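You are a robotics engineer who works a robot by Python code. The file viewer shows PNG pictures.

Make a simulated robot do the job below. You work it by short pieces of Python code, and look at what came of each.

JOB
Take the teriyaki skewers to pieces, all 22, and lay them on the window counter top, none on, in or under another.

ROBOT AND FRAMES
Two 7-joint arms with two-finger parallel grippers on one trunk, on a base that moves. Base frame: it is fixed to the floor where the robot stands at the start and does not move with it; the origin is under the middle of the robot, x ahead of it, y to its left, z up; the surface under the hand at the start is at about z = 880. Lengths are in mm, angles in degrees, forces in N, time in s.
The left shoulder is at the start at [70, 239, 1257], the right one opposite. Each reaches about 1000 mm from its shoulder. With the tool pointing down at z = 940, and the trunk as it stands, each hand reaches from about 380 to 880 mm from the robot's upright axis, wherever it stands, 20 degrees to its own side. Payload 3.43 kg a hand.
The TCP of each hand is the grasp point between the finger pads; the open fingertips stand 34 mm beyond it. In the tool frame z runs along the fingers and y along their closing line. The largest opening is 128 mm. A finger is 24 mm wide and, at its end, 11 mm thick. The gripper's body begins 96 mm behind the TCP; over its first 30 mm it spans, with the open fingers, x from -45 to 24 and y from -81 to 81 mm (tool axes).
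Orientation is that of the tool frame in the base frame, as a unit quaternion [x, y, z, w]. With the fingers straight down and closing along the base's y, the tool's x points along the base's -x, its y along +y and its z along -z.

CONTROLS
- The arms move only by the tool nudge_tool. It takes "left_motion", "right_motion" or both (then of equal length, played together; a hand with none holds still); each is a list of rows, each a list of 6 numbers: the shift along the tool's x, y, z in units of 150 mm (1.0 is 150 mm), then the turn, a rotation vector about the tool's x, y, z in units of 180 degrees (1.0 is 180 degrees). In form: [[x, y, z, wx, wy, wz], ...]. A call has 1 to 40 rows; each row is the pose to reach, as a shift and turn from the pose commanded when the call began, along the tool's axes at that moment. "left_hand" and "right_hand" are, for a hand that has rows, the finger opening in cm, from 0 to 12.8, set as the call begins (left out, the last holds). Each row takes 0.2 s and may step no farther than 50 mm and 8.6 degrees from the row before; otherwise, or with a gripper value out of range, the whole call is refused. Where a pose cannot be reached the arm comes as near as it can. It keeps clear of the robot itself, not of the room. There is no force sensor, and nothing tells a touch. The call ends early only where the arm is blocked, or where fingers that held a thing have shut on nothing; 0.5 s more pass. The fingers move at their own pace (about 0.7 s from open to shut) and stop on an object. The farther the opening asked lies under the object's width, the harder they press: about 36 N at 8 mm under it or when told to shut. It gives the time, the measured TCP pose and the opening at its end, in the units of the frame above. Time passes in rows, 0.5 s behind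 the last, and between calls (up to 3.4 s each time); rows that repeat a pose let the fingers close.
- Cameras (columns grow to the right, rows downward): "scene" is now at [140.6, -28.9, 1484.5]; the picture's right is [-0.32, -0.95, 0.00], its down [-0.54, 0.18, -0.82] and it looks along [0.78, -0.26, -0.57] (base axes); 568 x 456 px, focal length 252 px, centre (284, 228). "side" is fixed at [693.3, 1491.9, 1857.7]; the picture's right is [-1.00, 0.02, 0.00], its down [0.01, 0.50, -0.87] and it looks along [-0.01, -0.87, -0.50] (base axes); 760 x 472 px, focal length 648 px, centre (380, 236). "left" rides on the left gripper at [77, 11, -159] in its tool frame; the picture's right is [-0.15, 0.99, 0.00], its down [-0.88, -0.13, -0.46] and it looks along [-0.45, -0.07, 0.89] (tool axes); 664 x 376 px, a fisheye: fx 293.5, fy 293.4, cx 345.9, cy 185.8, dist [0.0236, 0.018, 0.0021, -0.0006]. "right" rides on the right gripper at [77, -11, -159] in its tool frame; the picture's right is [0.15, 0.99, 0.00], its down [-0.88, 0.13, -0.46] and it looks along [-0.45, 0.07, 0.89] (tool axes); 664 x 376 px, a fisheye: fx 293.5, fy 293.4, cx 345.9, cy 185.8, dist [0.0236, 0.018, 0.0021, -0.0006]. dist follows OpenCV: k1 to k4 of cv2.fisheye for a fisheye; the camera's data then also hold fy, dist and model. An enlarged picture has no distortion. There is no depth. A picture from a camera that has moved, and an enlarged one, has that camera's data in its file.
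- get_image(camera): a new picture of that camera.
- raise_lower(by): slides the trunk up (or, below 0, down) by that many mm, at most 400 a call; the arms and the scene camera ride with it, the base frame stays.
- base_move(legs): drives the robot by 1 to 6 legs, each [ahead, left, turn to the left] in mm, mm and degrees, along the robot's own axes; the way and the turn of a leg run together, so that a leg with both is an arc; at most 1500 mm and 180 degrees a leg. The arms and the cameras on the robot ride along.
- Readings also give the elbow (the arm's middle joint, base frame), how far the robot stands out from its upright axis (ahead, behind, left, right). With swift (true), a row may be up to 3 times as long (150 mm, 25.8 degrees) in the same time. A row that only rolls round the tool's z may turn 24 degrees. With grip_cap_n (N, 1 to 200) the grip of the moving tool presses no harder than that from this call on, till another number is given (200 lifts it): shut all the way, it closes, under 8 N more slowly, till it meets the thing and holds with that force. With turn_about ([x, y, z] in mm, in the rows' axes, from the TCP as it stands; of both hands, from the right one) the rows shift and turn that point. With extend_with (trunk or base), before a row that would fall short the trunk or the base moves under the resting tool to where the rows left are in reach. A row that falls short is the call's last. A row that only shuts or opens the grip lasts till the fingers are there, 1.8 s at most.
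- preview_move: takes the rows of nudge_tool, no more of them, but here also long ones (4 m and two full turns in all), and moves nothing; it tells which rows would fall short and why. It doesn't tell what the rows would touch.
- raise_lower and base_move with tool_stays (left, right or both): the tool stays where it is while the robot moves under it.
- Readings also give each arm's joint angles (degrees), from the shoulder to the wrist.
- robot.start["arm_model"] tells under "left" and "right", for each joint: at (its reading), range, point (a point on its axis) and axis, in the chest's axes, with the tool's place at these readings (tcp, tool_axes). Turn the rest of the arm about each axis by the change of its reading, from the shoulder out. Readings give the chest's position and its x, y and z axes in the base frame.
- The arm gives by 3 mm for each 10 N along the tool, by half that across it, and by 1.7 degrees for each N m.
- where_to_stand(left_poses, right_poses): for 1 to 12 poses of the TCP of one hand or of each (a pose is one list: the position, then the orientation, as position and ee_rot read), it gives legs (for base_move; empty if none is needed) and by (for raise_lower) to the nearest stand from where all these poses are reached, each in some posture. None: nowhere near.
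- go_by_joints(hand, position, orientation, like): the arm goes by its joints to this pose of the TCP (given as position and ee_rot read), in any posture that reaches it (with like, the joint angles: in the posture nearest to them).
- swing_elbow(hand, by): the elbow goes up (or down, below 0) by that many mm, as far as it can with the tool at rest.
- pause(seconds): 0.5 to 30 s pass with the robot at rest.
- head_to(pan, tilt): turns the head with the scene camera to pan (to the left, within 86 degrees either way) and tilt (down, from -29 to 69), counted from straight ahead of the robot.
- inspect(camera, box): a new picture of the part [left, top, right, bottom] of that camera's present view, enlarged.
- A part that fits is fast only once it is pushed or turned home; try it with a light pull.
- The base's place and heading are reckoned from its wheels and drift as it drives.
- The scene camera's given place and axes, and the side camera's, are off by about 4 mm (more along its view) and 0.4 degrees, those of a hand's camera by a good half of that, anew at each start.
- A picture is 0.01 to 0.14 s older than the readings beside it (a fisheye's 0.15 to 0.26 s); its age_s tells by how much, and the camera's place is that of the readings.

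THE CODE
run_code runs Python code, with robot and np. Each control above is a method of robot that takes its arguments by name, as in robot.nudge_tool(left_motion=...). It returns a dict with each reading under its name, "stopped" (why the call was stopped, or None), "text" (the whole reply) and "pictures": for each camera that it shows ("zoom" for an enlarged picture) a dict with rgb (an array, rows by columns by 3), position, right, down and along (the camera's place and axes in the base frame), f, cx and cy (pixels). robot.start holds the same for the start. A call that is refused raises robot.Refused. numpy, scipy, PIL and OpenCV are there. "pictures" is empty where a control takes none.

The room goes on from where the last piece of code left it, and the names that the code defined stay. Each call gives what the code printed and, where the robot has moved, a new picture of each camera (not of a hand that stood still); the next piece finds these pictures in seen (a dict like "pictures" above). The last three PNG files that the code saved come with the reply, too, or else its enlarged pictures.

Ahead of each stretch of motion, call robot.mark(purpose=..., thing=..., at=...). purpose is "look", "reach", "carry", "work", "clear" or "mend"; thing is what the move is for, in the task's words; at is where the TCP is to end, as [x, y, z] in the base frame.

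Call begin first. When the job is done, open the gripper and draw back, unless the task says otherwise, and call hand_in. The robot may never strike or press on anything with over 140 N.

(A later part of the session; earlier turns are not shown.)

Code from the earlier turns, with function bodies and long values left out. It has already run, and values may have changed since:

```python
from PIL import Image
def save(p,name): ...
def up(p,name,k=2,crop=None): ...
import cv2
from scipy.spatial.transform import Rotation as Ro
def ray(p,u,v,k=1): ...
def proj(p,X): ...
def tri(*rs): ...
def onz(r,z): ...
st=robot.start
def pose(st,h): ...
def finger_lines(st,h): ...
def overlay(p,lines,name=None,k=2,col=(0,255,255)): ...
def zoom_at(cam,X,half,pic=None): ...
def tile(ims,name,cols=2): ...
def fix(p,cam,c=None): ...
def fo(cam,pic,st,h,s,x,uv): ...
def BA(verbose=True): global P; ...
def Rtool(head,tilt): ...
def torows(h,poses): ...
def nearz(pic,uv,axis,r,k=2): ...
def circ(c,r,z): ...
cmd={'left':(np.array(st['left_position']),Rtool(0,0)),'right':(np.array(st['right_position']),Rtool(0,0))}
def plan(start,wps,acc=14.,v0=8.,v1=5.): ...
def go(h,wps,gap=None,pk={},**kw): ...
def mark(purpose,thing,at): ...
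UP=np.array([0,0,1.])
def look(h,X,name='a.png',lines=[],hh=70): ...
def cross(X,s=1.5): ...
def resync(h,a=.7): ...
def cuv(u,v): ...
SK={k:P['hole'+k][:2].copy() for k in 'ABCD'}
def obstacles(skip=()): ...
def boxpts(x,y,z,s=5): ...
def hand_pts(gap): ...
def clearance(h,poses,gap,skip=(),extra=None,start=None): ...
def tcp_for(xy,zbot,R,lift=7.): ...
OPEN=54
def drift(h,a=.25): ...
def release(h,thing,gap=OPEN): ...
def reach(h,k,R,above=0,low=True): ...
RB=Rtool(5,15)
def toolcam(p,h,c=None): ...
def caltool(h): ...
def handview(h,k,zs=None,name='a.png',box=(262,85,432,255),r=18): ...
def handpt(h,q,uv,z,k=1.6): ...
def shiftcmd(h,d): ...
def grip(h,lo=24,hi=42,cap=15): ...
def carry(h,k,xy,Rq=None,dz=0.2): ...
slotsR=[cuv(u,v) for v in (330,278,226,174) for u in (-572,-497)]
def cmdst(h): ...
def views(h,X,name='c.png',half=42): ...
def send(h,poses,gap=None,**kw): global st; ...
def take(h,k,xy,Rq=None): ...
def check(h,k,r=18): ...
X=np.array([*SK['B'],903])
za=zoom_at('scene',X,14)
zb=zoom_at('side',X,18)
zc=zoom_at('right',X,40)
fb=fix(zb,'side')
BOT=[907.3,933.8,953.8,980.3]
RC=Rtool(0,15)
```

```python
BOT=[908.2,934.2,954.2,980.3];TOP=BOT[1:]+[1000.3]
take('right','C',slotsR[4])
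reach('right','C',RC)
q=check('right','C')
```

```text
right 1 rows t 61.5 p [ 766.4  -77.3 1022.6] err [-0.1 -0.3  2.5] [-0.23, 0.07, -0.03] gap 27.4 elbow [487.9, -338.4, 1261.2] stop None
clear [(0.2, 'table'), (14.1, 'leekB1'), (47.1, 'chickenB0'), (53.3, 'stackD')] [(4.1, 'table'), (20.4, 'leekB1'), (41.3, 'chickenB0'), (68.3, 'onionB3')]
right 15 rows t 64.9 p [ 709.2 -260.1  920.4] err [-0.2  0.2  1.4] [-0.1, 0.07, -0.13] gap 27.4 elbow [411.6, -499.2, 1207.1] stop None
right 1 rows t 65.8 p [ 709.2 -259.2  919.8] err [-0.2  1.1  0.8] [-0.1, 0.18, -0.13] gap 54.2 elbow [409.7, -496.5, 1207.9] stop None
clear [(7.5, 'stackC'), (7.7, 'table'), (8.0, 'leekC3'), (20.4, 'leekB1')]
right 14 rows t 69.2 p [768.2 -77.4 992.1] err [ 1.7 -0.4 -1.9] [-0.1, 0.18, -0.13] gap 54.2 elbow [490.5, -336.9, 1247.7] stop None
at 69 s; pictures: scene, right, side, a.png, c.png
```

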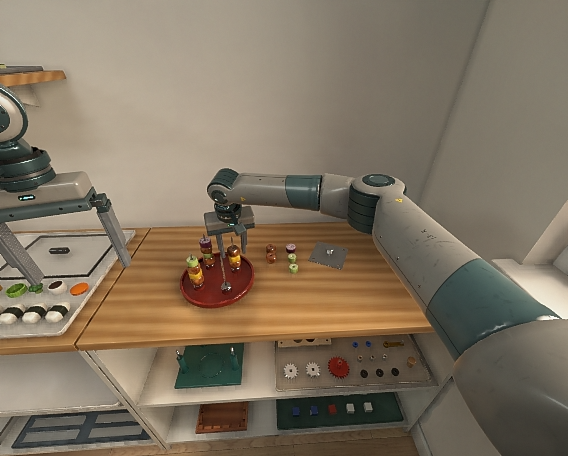

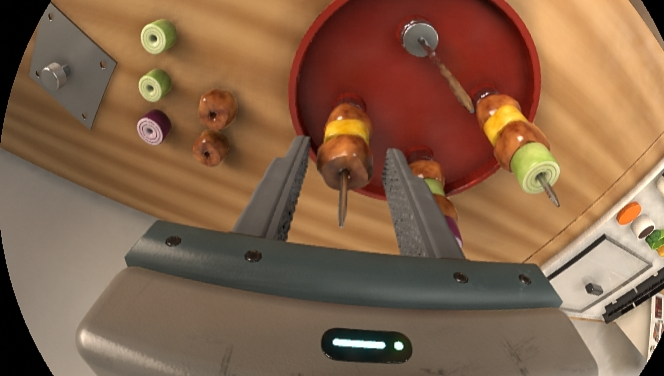

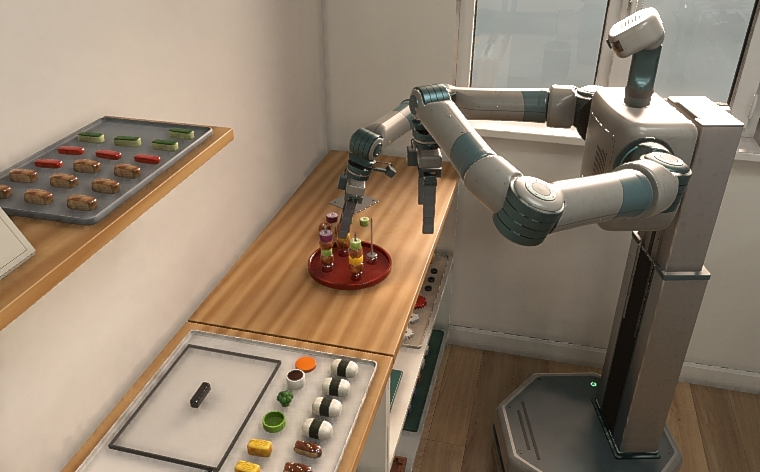

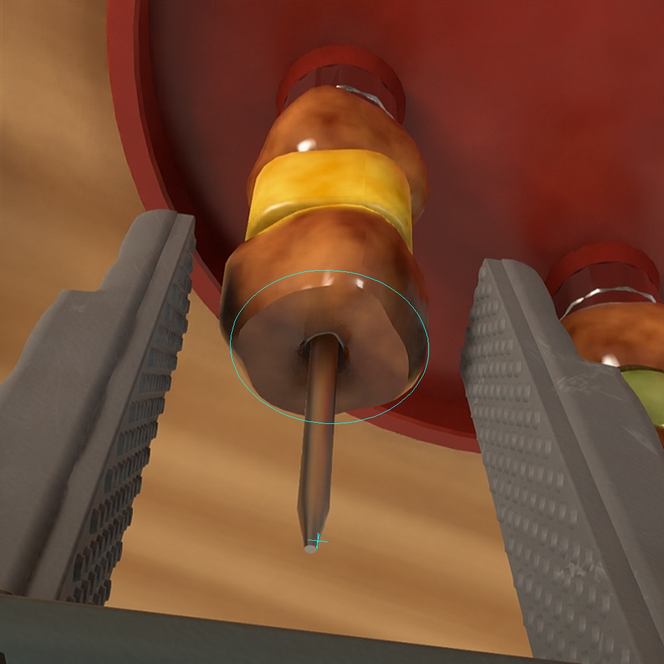

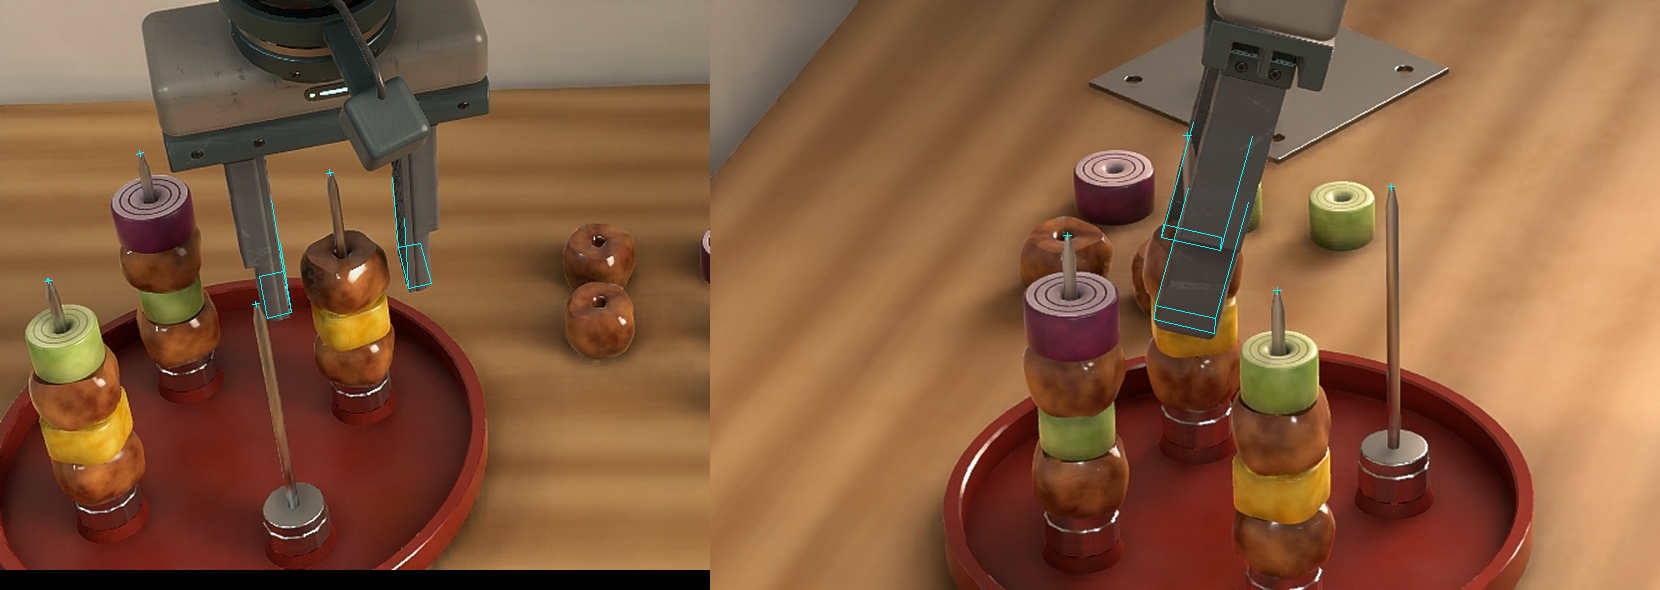

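```python
take('right','C',slotsR[5])
def topdown(pic,c,z,half=30,s=8):
    n=int(2*half*s); g=(np.arange(n)-n/2)/s
    Xx,Yy=np.meshgrid(c[0]-g,c[1]-g,indexing='ij')
    Q=np.stack([Xx,Yy,np.full_like(Xx,z)],-1)-pic['position']
    u=pic['cx']+pic['f']*(Q@pic['right'])/(Q@pic['along']);v=pic['cy']+pic['f']*(Q@pic['down'])/(Q@pic['along'])
    return Image.fromarray(cv2.remap(np.asarray(pic['rgb']).astype('uint8'),u.astype('float32'),v.astype('float32'),cv2.INTER_CUBIC))
X=np.array([*SK['C'],954])
tile([topdown(fix(zoom_at(c,X,18),c),SK['C'],954) for c in ('scene','side')],'a.png')
```

```text
right 1 rows t 70.4 p [768.3 -77.6 991.7] err [ 1.8 -0.6 -2.3] [0.26, 0.18, -0.2] gap 37.4 elbow [488.3, -336.5, 1243.2] stop None
clear [(0.2, 'table'), (14.1, 'chickenB0'), (19.6, 'leekC3'), (25.9, 'tray')] [(4.1, 'table'), (14.5, 'leekC3'), (17.9, 'tray'), (20.4, 'chickenB0')]
right 14 rows t 73.5 p [ 732.1 -188.2  920.2] err [ 3.2 -0.3  1.2] [0.13, 0.18, -0.1] gap 37.2 elbow [447.3, -440.1, 1203.2] stop None
right 1 rows t 74.3 p [ 732.1 -188.2  920.2] err [ 3.2 -0.3  1.2] [0.13, 0.18, -0.1] gap 54.3 elbow [447.3, -440.1, 1203.2] stop None
at 74 s; pictures: scene, right, side, a.png
```

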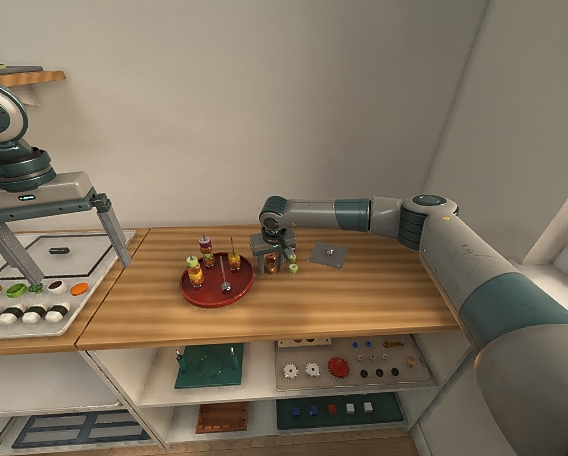

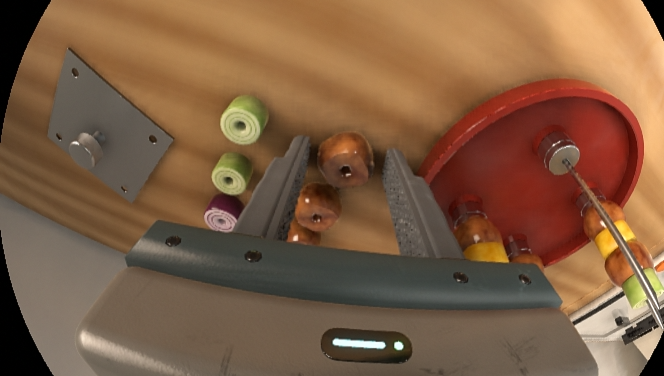

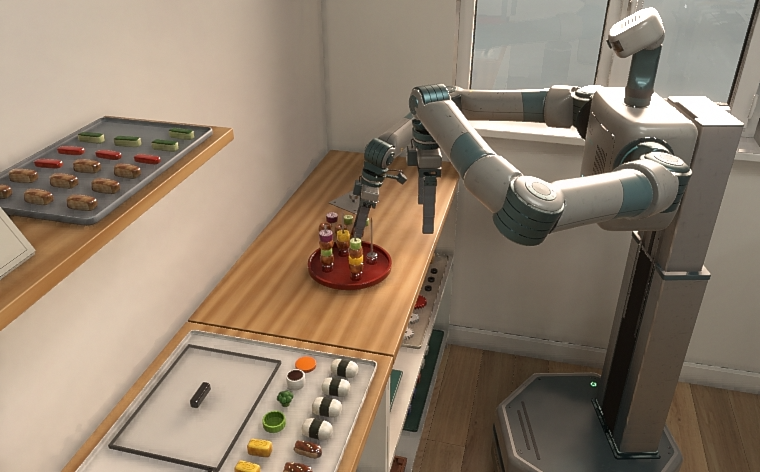

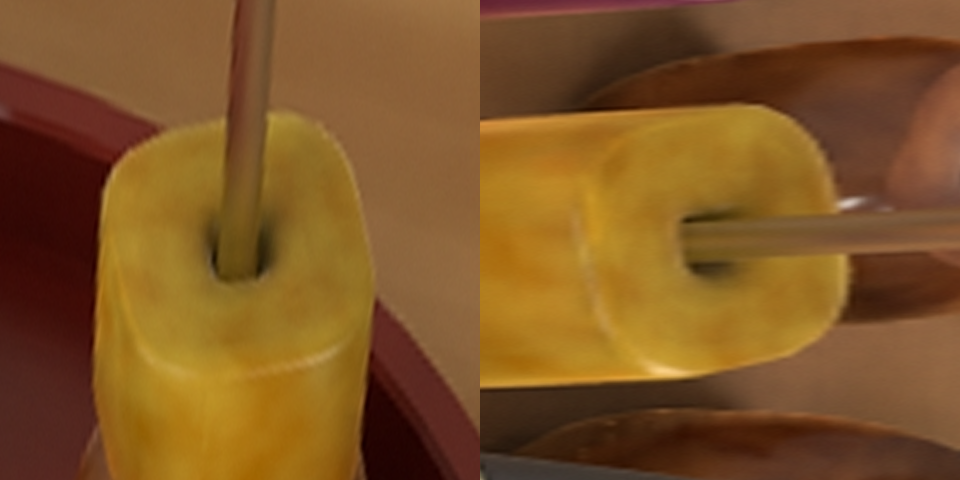

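```python
RC=Rtool(12,15)
reach('right','C',RC)
q=check('right','C',16)
```

```text
clear [(7.5, 'stackC'), (7.6, 'table'), (8.0, 'chickenC2'), (16.0, 'leekC3')]
right 13 rows t 77.5 p [766.8 -78.9 974.9] err [ 0.2 -0.4  0.9] [0.08, -0.13, -0.18] gap 54.3 elbow [487.7, -351.3, 1232.9] stop None
at 78 s; pictures: scene, right, side, a.png, c.png
```

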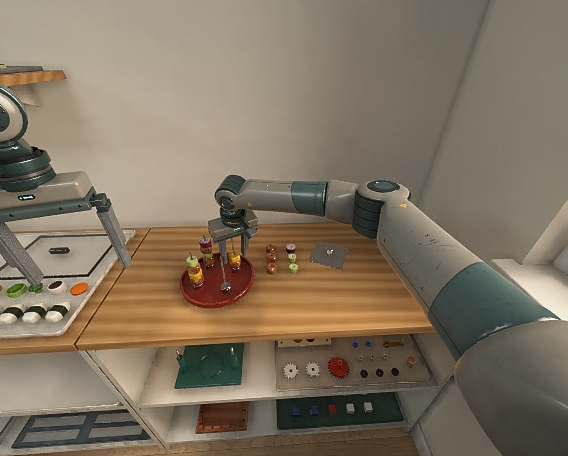

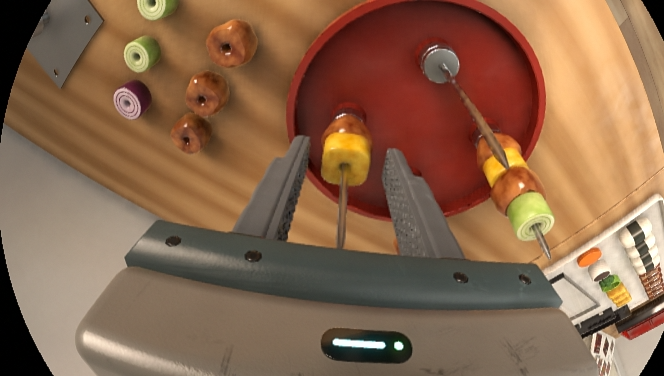

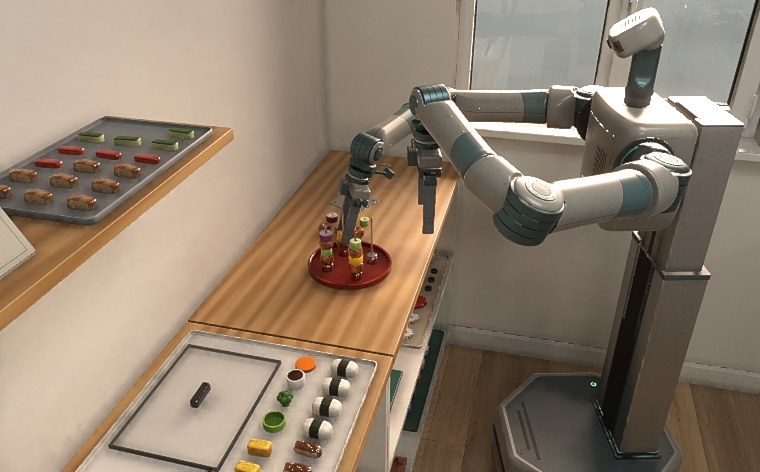

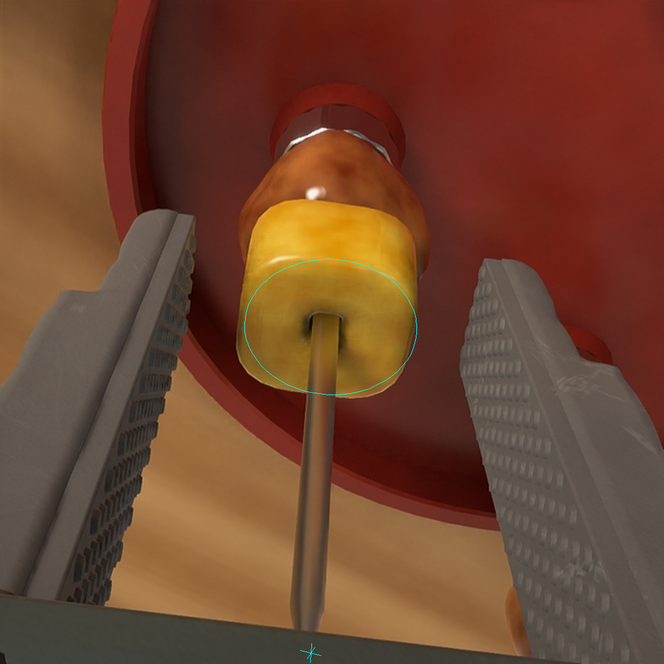

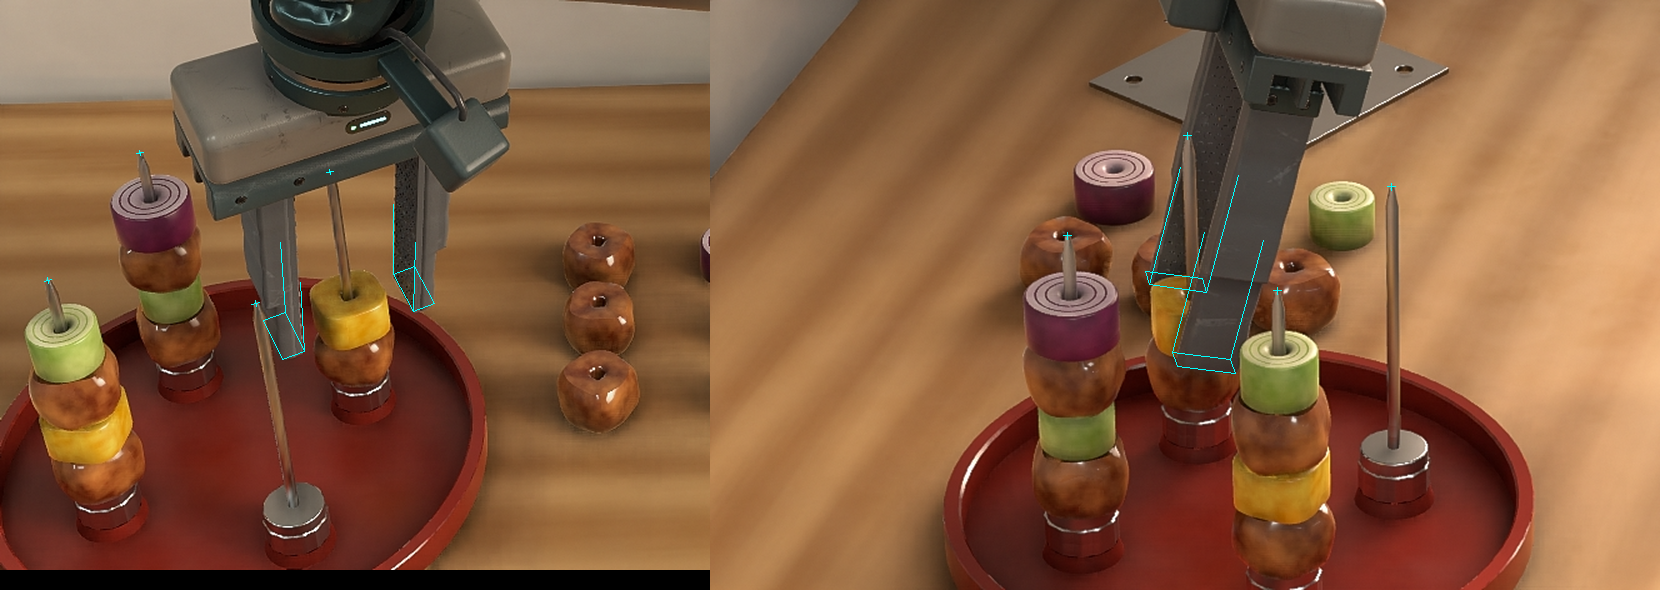

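```python
RC=Rtool(0,15)
take('right','C',slotsR[6],RC)
reach('right','C',RC)
q=check('right','C')
```

```text
right 1 rows t 79.3 p [767.6 -79.  975.4] err [ 1.  -0.5  1.4] [-0.18, 0.19, -0.21] gap 34.2 elbow [483.3, -347.2, 1231.0] stop None
clear [(0.2, 'table'), (14.1, 'leekC3'), (41.0, 'stackD'), (45.4, 'chickenC2')] [(4.1, 'table'), (20.4, 'leekC3'), (41.3, 'chickenC2'), (68.3, 'leekB1')]
right 17 rows t 83.1 p [ 659.8 -247.1  919.5] err [ 0.6 -0.3  0.5] [-0.14, 0.07, 0.21] gap 34.3 elbow [397.5, -512.4, 1206.8] stop None
right 1 rows t 84.2 p [ 659.6 -246.8  917.7] err [ 0.4 -0.  -1.3] [-0.08, 0.07, -0.24] gap 54.4 elbow [400.1, -511.7, 1207.2] stop None
clear [(7.5, 'stackC'), (7.6, 'table'), (8.0, 'pineappleC1'), (14.1, 'tray')]
right 16 rows t 88.5 p [765.8 -76.4 949. ] err [-0.7  0.6  1. ] [-0.2, 0.07, -0.26] gap 54.4 elbow [486.7, -336.8, 1218.6] stop None
at 88 s; pictures: scene, right, side, a.png, c.png
```

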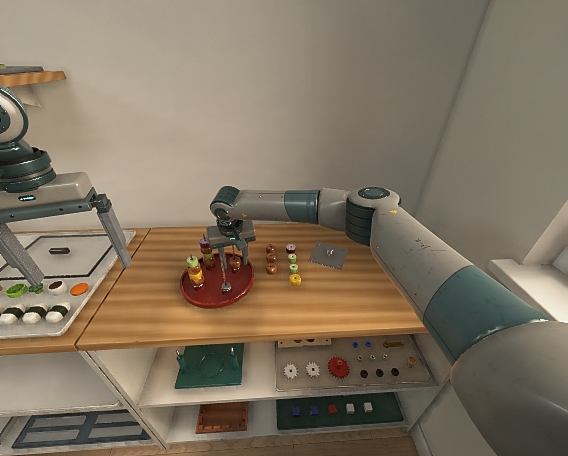

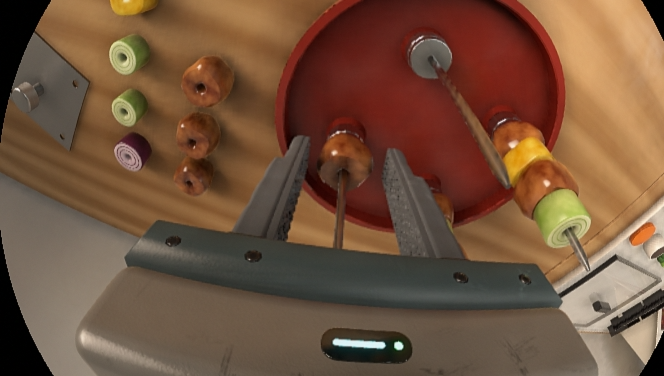

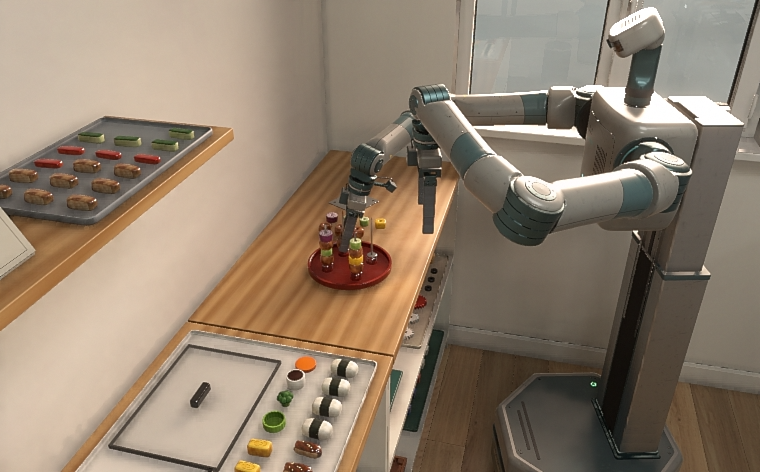

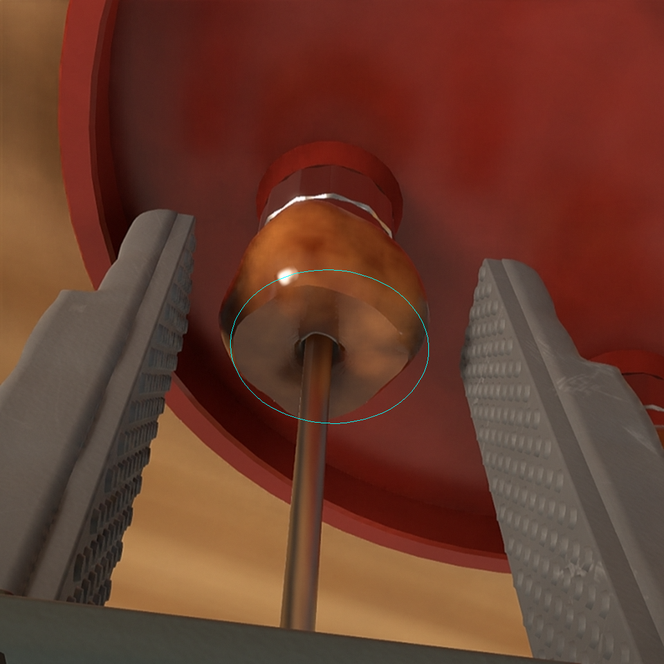

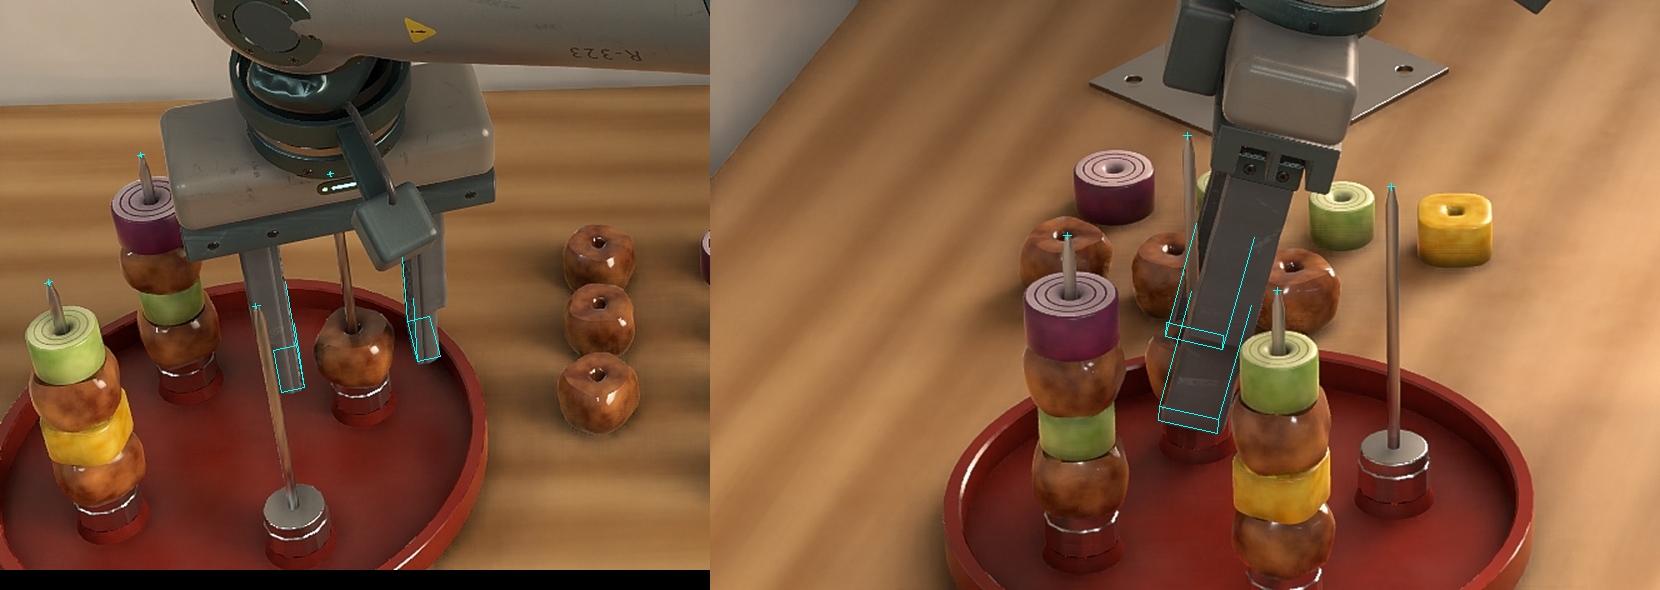

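```python
take('right','C',slotsR[7])
def send2(pl,pr,gl=None,gr=None,**kw):
    global st
    n=max(len(pl),len(pr)); pl=pl+[pl[-1]]*(n-len(pl)); pr=pr+[pr[-1]]*(n-len(pr))
    a={'left_motion':torows('left',pl),'right_motion':torows('right',pr)}
    if gl is not None:a['left_hand']=gl/10
    if gr is not None:a['right_hand']=gr/10
    st=robot.nudge_tool(**a,**kw); cmd['left']=pl[-1];cmd['right']=pr[-1]
    for h in ('left','right'):
        p,R=pose(st,h); print(h,n,'p',p,'err',p-cmd[h][0],np.degrees(Ro.from_matrix(R@cmd[h][1].T).as_rotvec()).round(2).tolist(),'gap',st[h+'_finger_gap'],'elbow',st[h+'_elbow'])
    if st['stopped']: print(st['text']); raise RuntimeError('stopped')
print(st['left_position'])
cmd['left']=(np.array([573.3,206.2,1190.2]),Rtool(0.05,0))
RA=Rtool(-12,15); T=tcp_for(SK['A'],BOT[3],RA)
pl=plan(cmd['left'],[(np.array([*T[:2],1105]),RA,36,(110,35)),(T,RA,28,0)])
p0,R0=cmd['right']
pr=plan(cmd['right'],[(p0+UP*70,R0,40,(35,40)),(np.array([630,-235,1000]),Rtool(5,40),40,0)])
print(clearance('left',pl,OPEN),clearance('right',pr,OPEN),len(pl),len(pr))
mark('reach','leek piece of the teriyaki skewers',T)
send2(pl,pr,gl=OPEN)
q=check('left','A',14.5)
```

```text
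right 1 rows t 89.8 p [765.7 -76.5 948.6] err [-0.8  0.5  0.6] [-0.08, 0.18, -0.24] gap 34.8 elbow [486.7, -336.8, 1218.6] stop None
clear [(0.2, 'table'), (14.1, 'chickenC2'), (20.6, 'pineappleC1'), (25.4, 'tray')] [(4.1, 'table'), (14.5, 'pineappleC1'), (16.7, 'tray'), (20.4, 'chickenC2')]
right 16 rows t 93.5 p [ 679.4 -176.5  919.4] err [ 0.7 -2.2  0.4] [-0.08, 0.18, -0.24] gap 34.8 elbow [437.8, -458.4, 1208.3] stop None
right 1 rows t 94.0 p [ 679.6 -176.1  919.3] err [ 0.9 -1.8  0.3] [-0.2, 0.3, -0.26] gap 53.9 elbow [438.4, -458.6, 1206.3] stop None
[572.8, 205.4, 1191.1]
[(7.5, 'stackA'), (24.3, 'spikeA'), (36.8, 'spikeB'), (53.6, 'stackD')] [(7.4, 'table'), (8.0, 'chickenC0'), (16.0, 'pineappleC1'), (16.7, 'tray')] 11 10
left 11 p [ 731.5   46.3 1021.3] err [1.9 0.2 1.2] [0.17, -0.04, 0.1] gap 53.7 elbow [485.4, 346.1, 1256.4]
right 11 p [ 628.4 -234.5 1000.6] err [-1.6  0.5  0.6] [0.0, 0.19, 0.01] gap 53.9 elbow [355.0, -562.7, 1222.3]
at 98 s; pictures: scene, right, left, side, a.png, c.png
```

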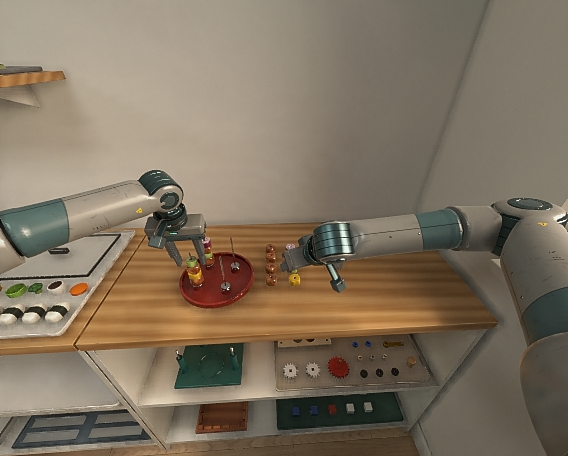

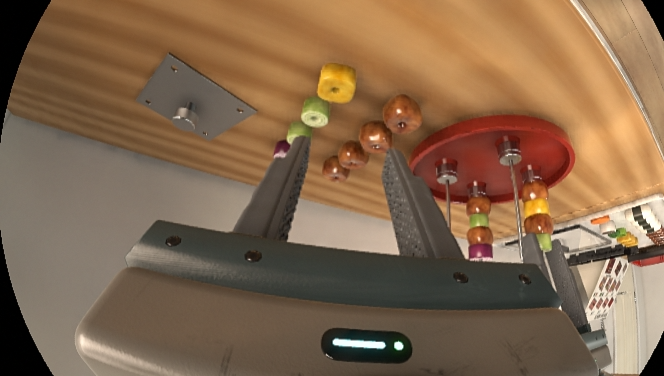

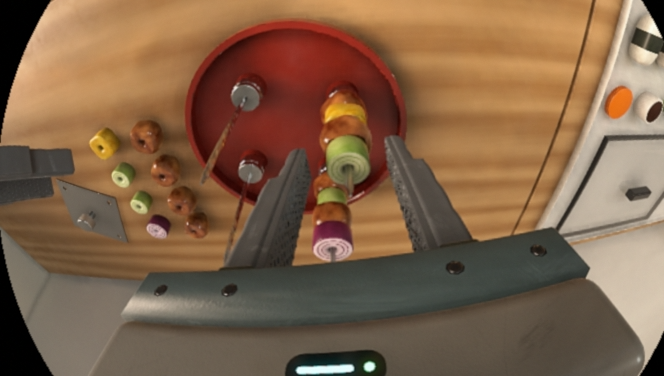

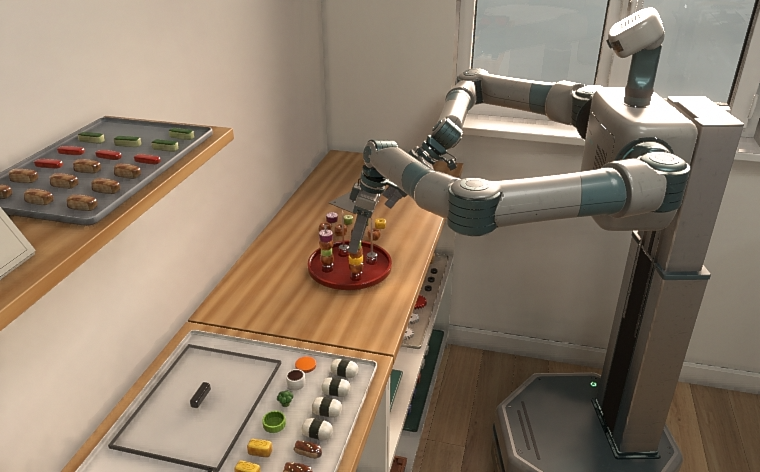

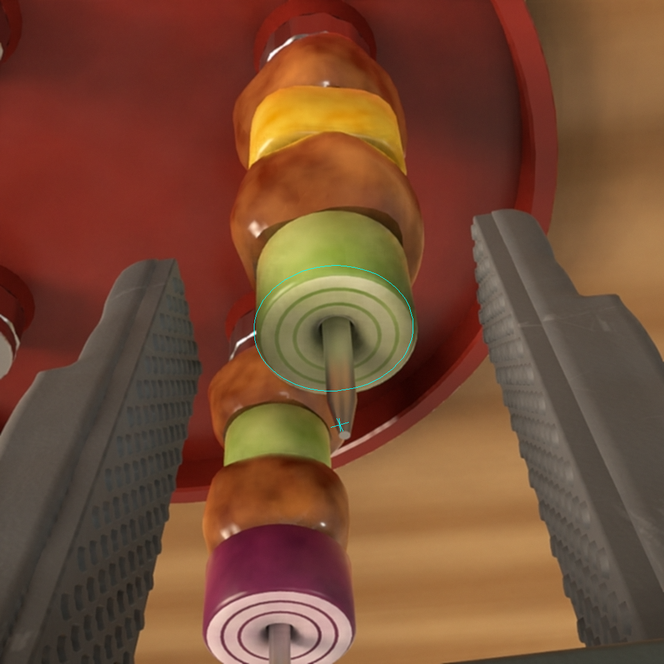

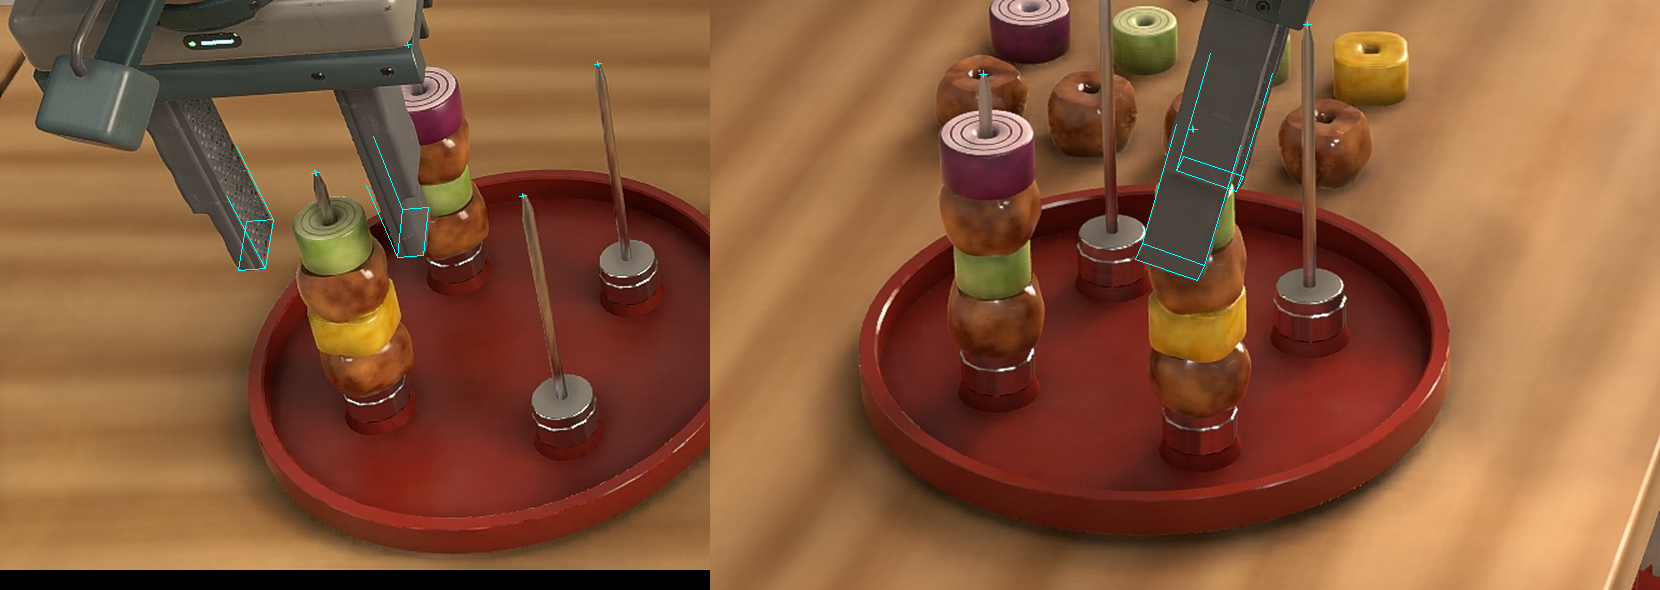

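```python
slotsL=[cuv(u,v) for v in (235,183,131,79) for u in (-80,-155)]
take('left','A',slotsL[0])
reach('left','A',RA)
q=check('left','A')
```

```text
left 1 rows t 99.6 p [ 731.3   46.5 1021.3] err [1.7 0.4 1.2] [-0.03, 0.21, 0.06] gap 27.9 elbow [488.0, 350.7, 1256.4] stop None
clear [(0.2, 'table'), (56.2, 'stackD'), (59.1, 'spikeB'), (68.1, 'spikeD')] [(4.1, 'table'), (84.6, 'tray'), (94.1, 'stackA'), (106.5, 'spikeA')]
left 15 rows t 103.2 p [844.6 214.3 921.6] err [-1.6  0.2  2.6] [0.06, -0.03, 0.08] gap 27.9 elbow [475.1, 368.7, 1197.5] stop None
left 1 rows t 103.7 p [844.5 214.2 920.6] err [-1.7  0.1  1.6] [0.17, -0.04, 0.1] gap 54.2 elbow [477.9, 369.5, 1198.6] stop None
clear [(7.5, 'stackA'), (7.8, 'table'), (8.0, 'leekA3'), (23.7, 'spikeA')]
left 14 rows t 107.1 p [728.6  45.7 994.4] err [-1.  -0.4  0.4] [0.17, -0.04, 0.1] gap 54.2 elbow [487.8, 346.0, 1246.2] stop None
at 107 s; pictures: scene, left, side, a.png, c.png
```

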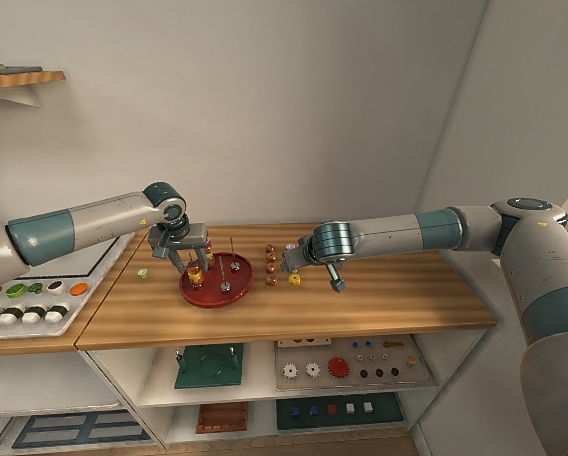

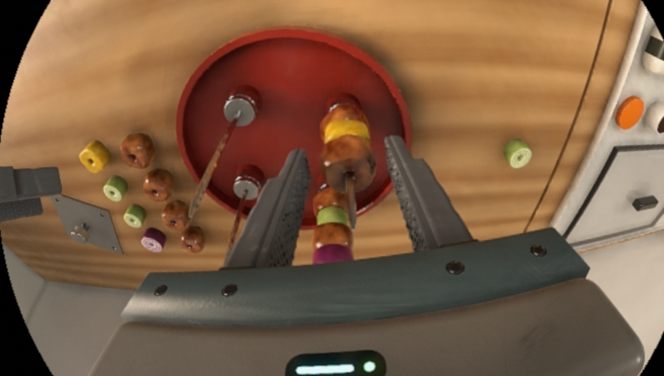

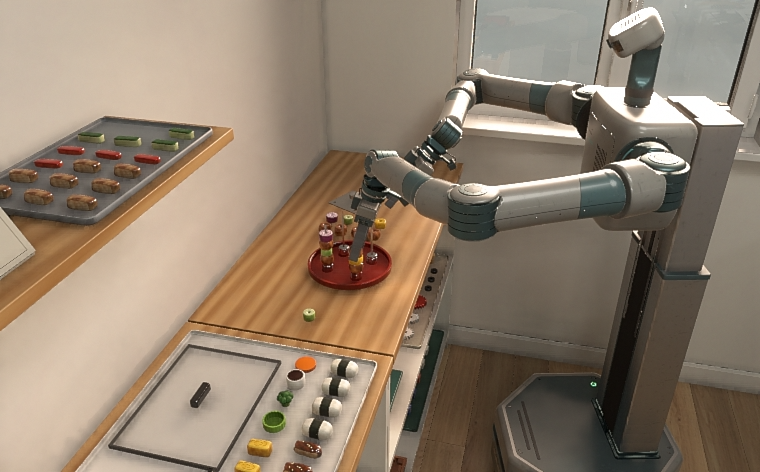

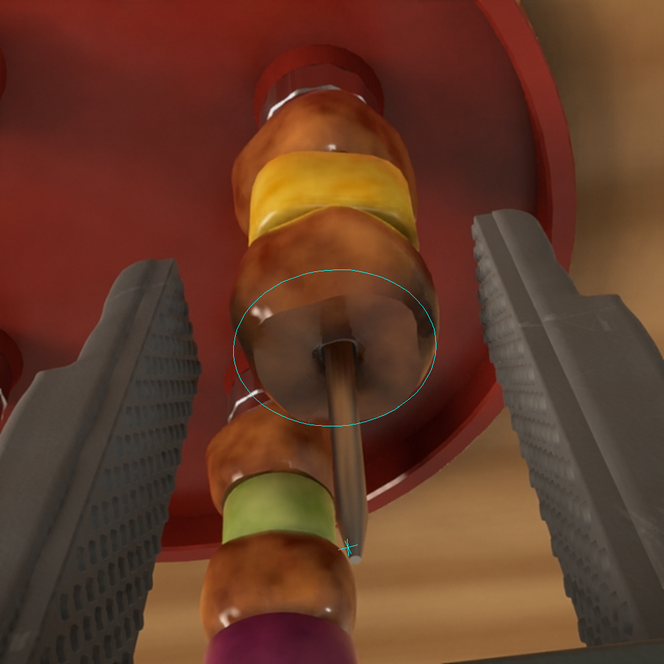

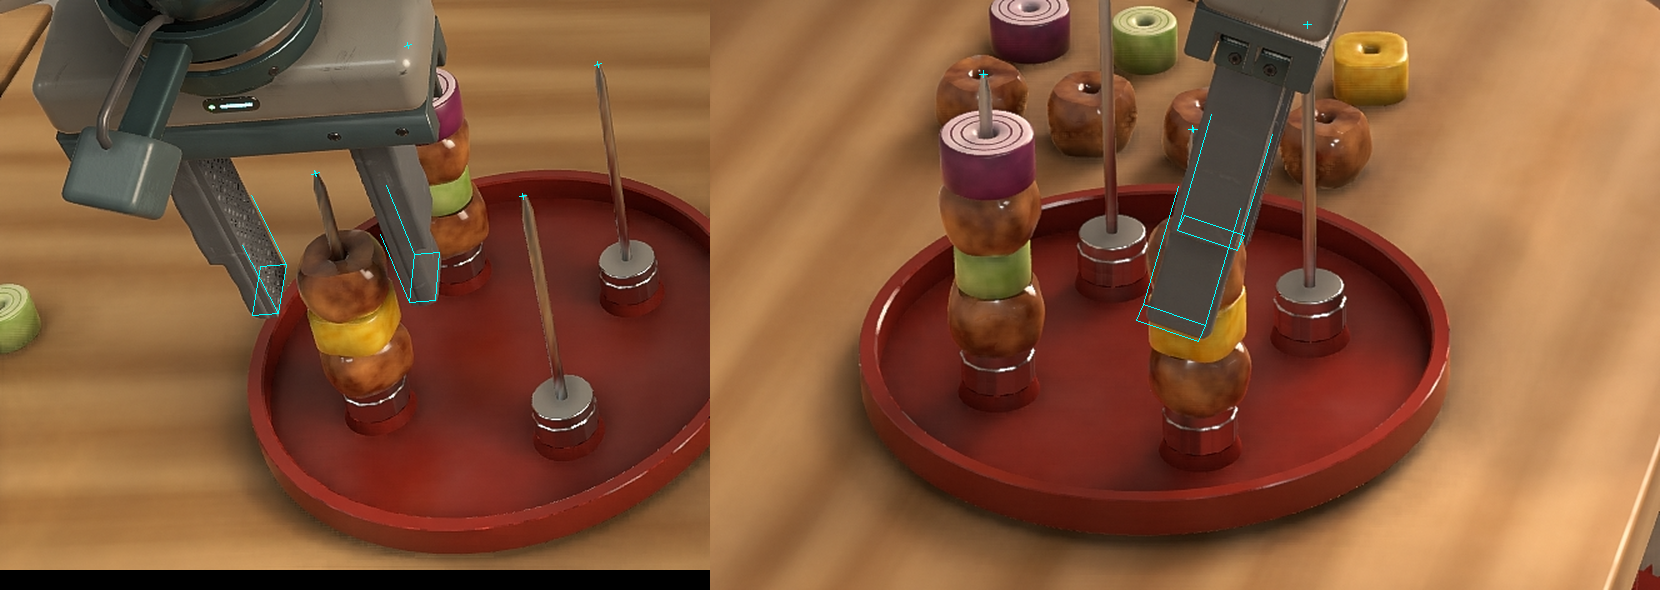

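```python
take('left','A',slotsL[1])
X=np.array([*SK['A'],954])
tile([topdown(fix(zoom_at(c,X,18),c),SK['A'],954) for c in ('scene','side')],'a.png')
```

```text
left 1 rows t 108.6 p [729.1  46.8 994.8] err [-0.5  0.7  0.8] [0.42, 0.16, 0.12] gap 35.1 elbow [483.6, 343.0, 1247.9] stop None
clear [(0.2, 'table'), (22.9, 'tray'), (25.5, 'leekA3'), (44.9, 'stackD')] [(4.1, 'table'), (16.6, 'tray'), (17.9, 'leekA3'), (33.1, 'spikeA')]
left 15 rows t 112.1 p [826.  141.7 920.7] err [-0.7  0.   1.7] [0.08, -0.03, -0.03] gap 34.9 elbow [482.6, 337.3, 1200.2] stop None
left 1 rows t 112.7 p [825.5 141.7 920.5] err [-1.2  0.   1.5] [0.09, 0.08, -0.03] gap 54.1 elbow [482.6, 337.3, 1200.2] stop None
at 113 s; pictures: scene, left, side, a.png
```

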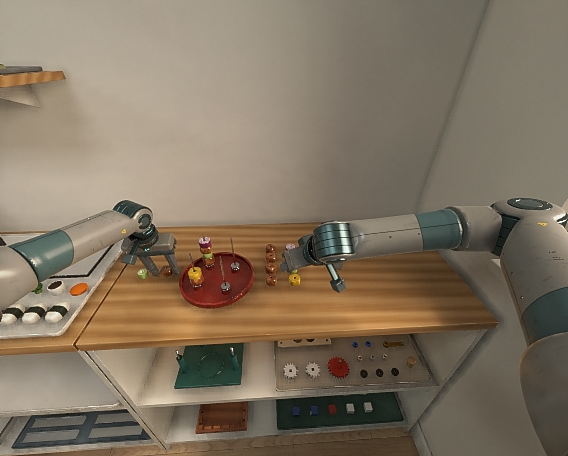

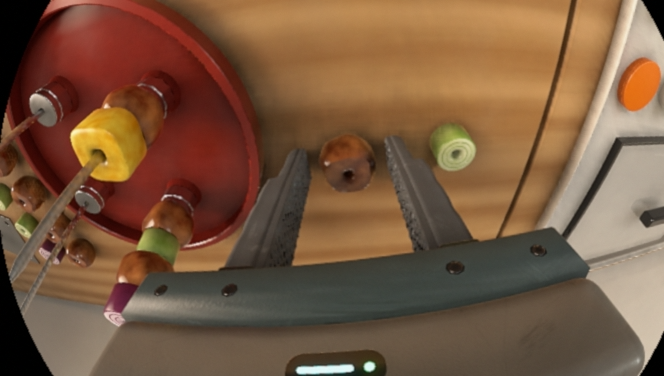

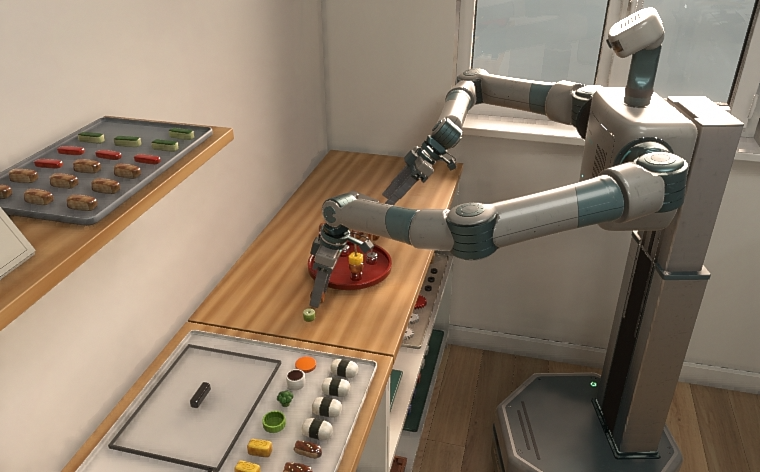

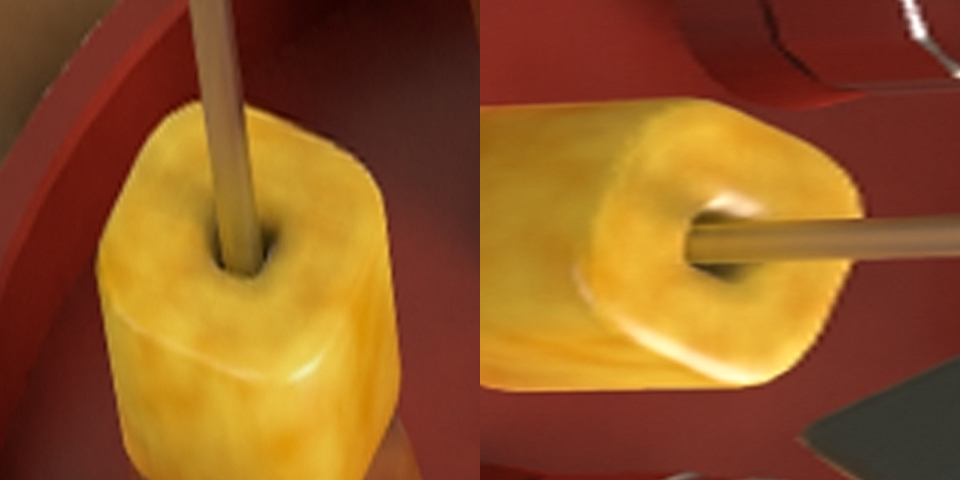

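```python
shiftcmd('left',[-.8,0,.6])
RA2=Rtool(-24,15)
reach('left','A',RA2)
q=check('left','A',16)
```

```text
clear [(7.5, 'stackA'), (7.8, 'chickenA2'), (8.4, 'table'), (18.1, 'leekA3')]
left 13 rows t 115.8 p [730.   46.3 975.5] err [-0.  -1.3  1.5] [0.03, -0.06, -0.22] gap 54.1 elbow [483.4, 353.1, 1230.5] stop None
at 116 s; pictures: scene, left, side, a.png, c.png
```

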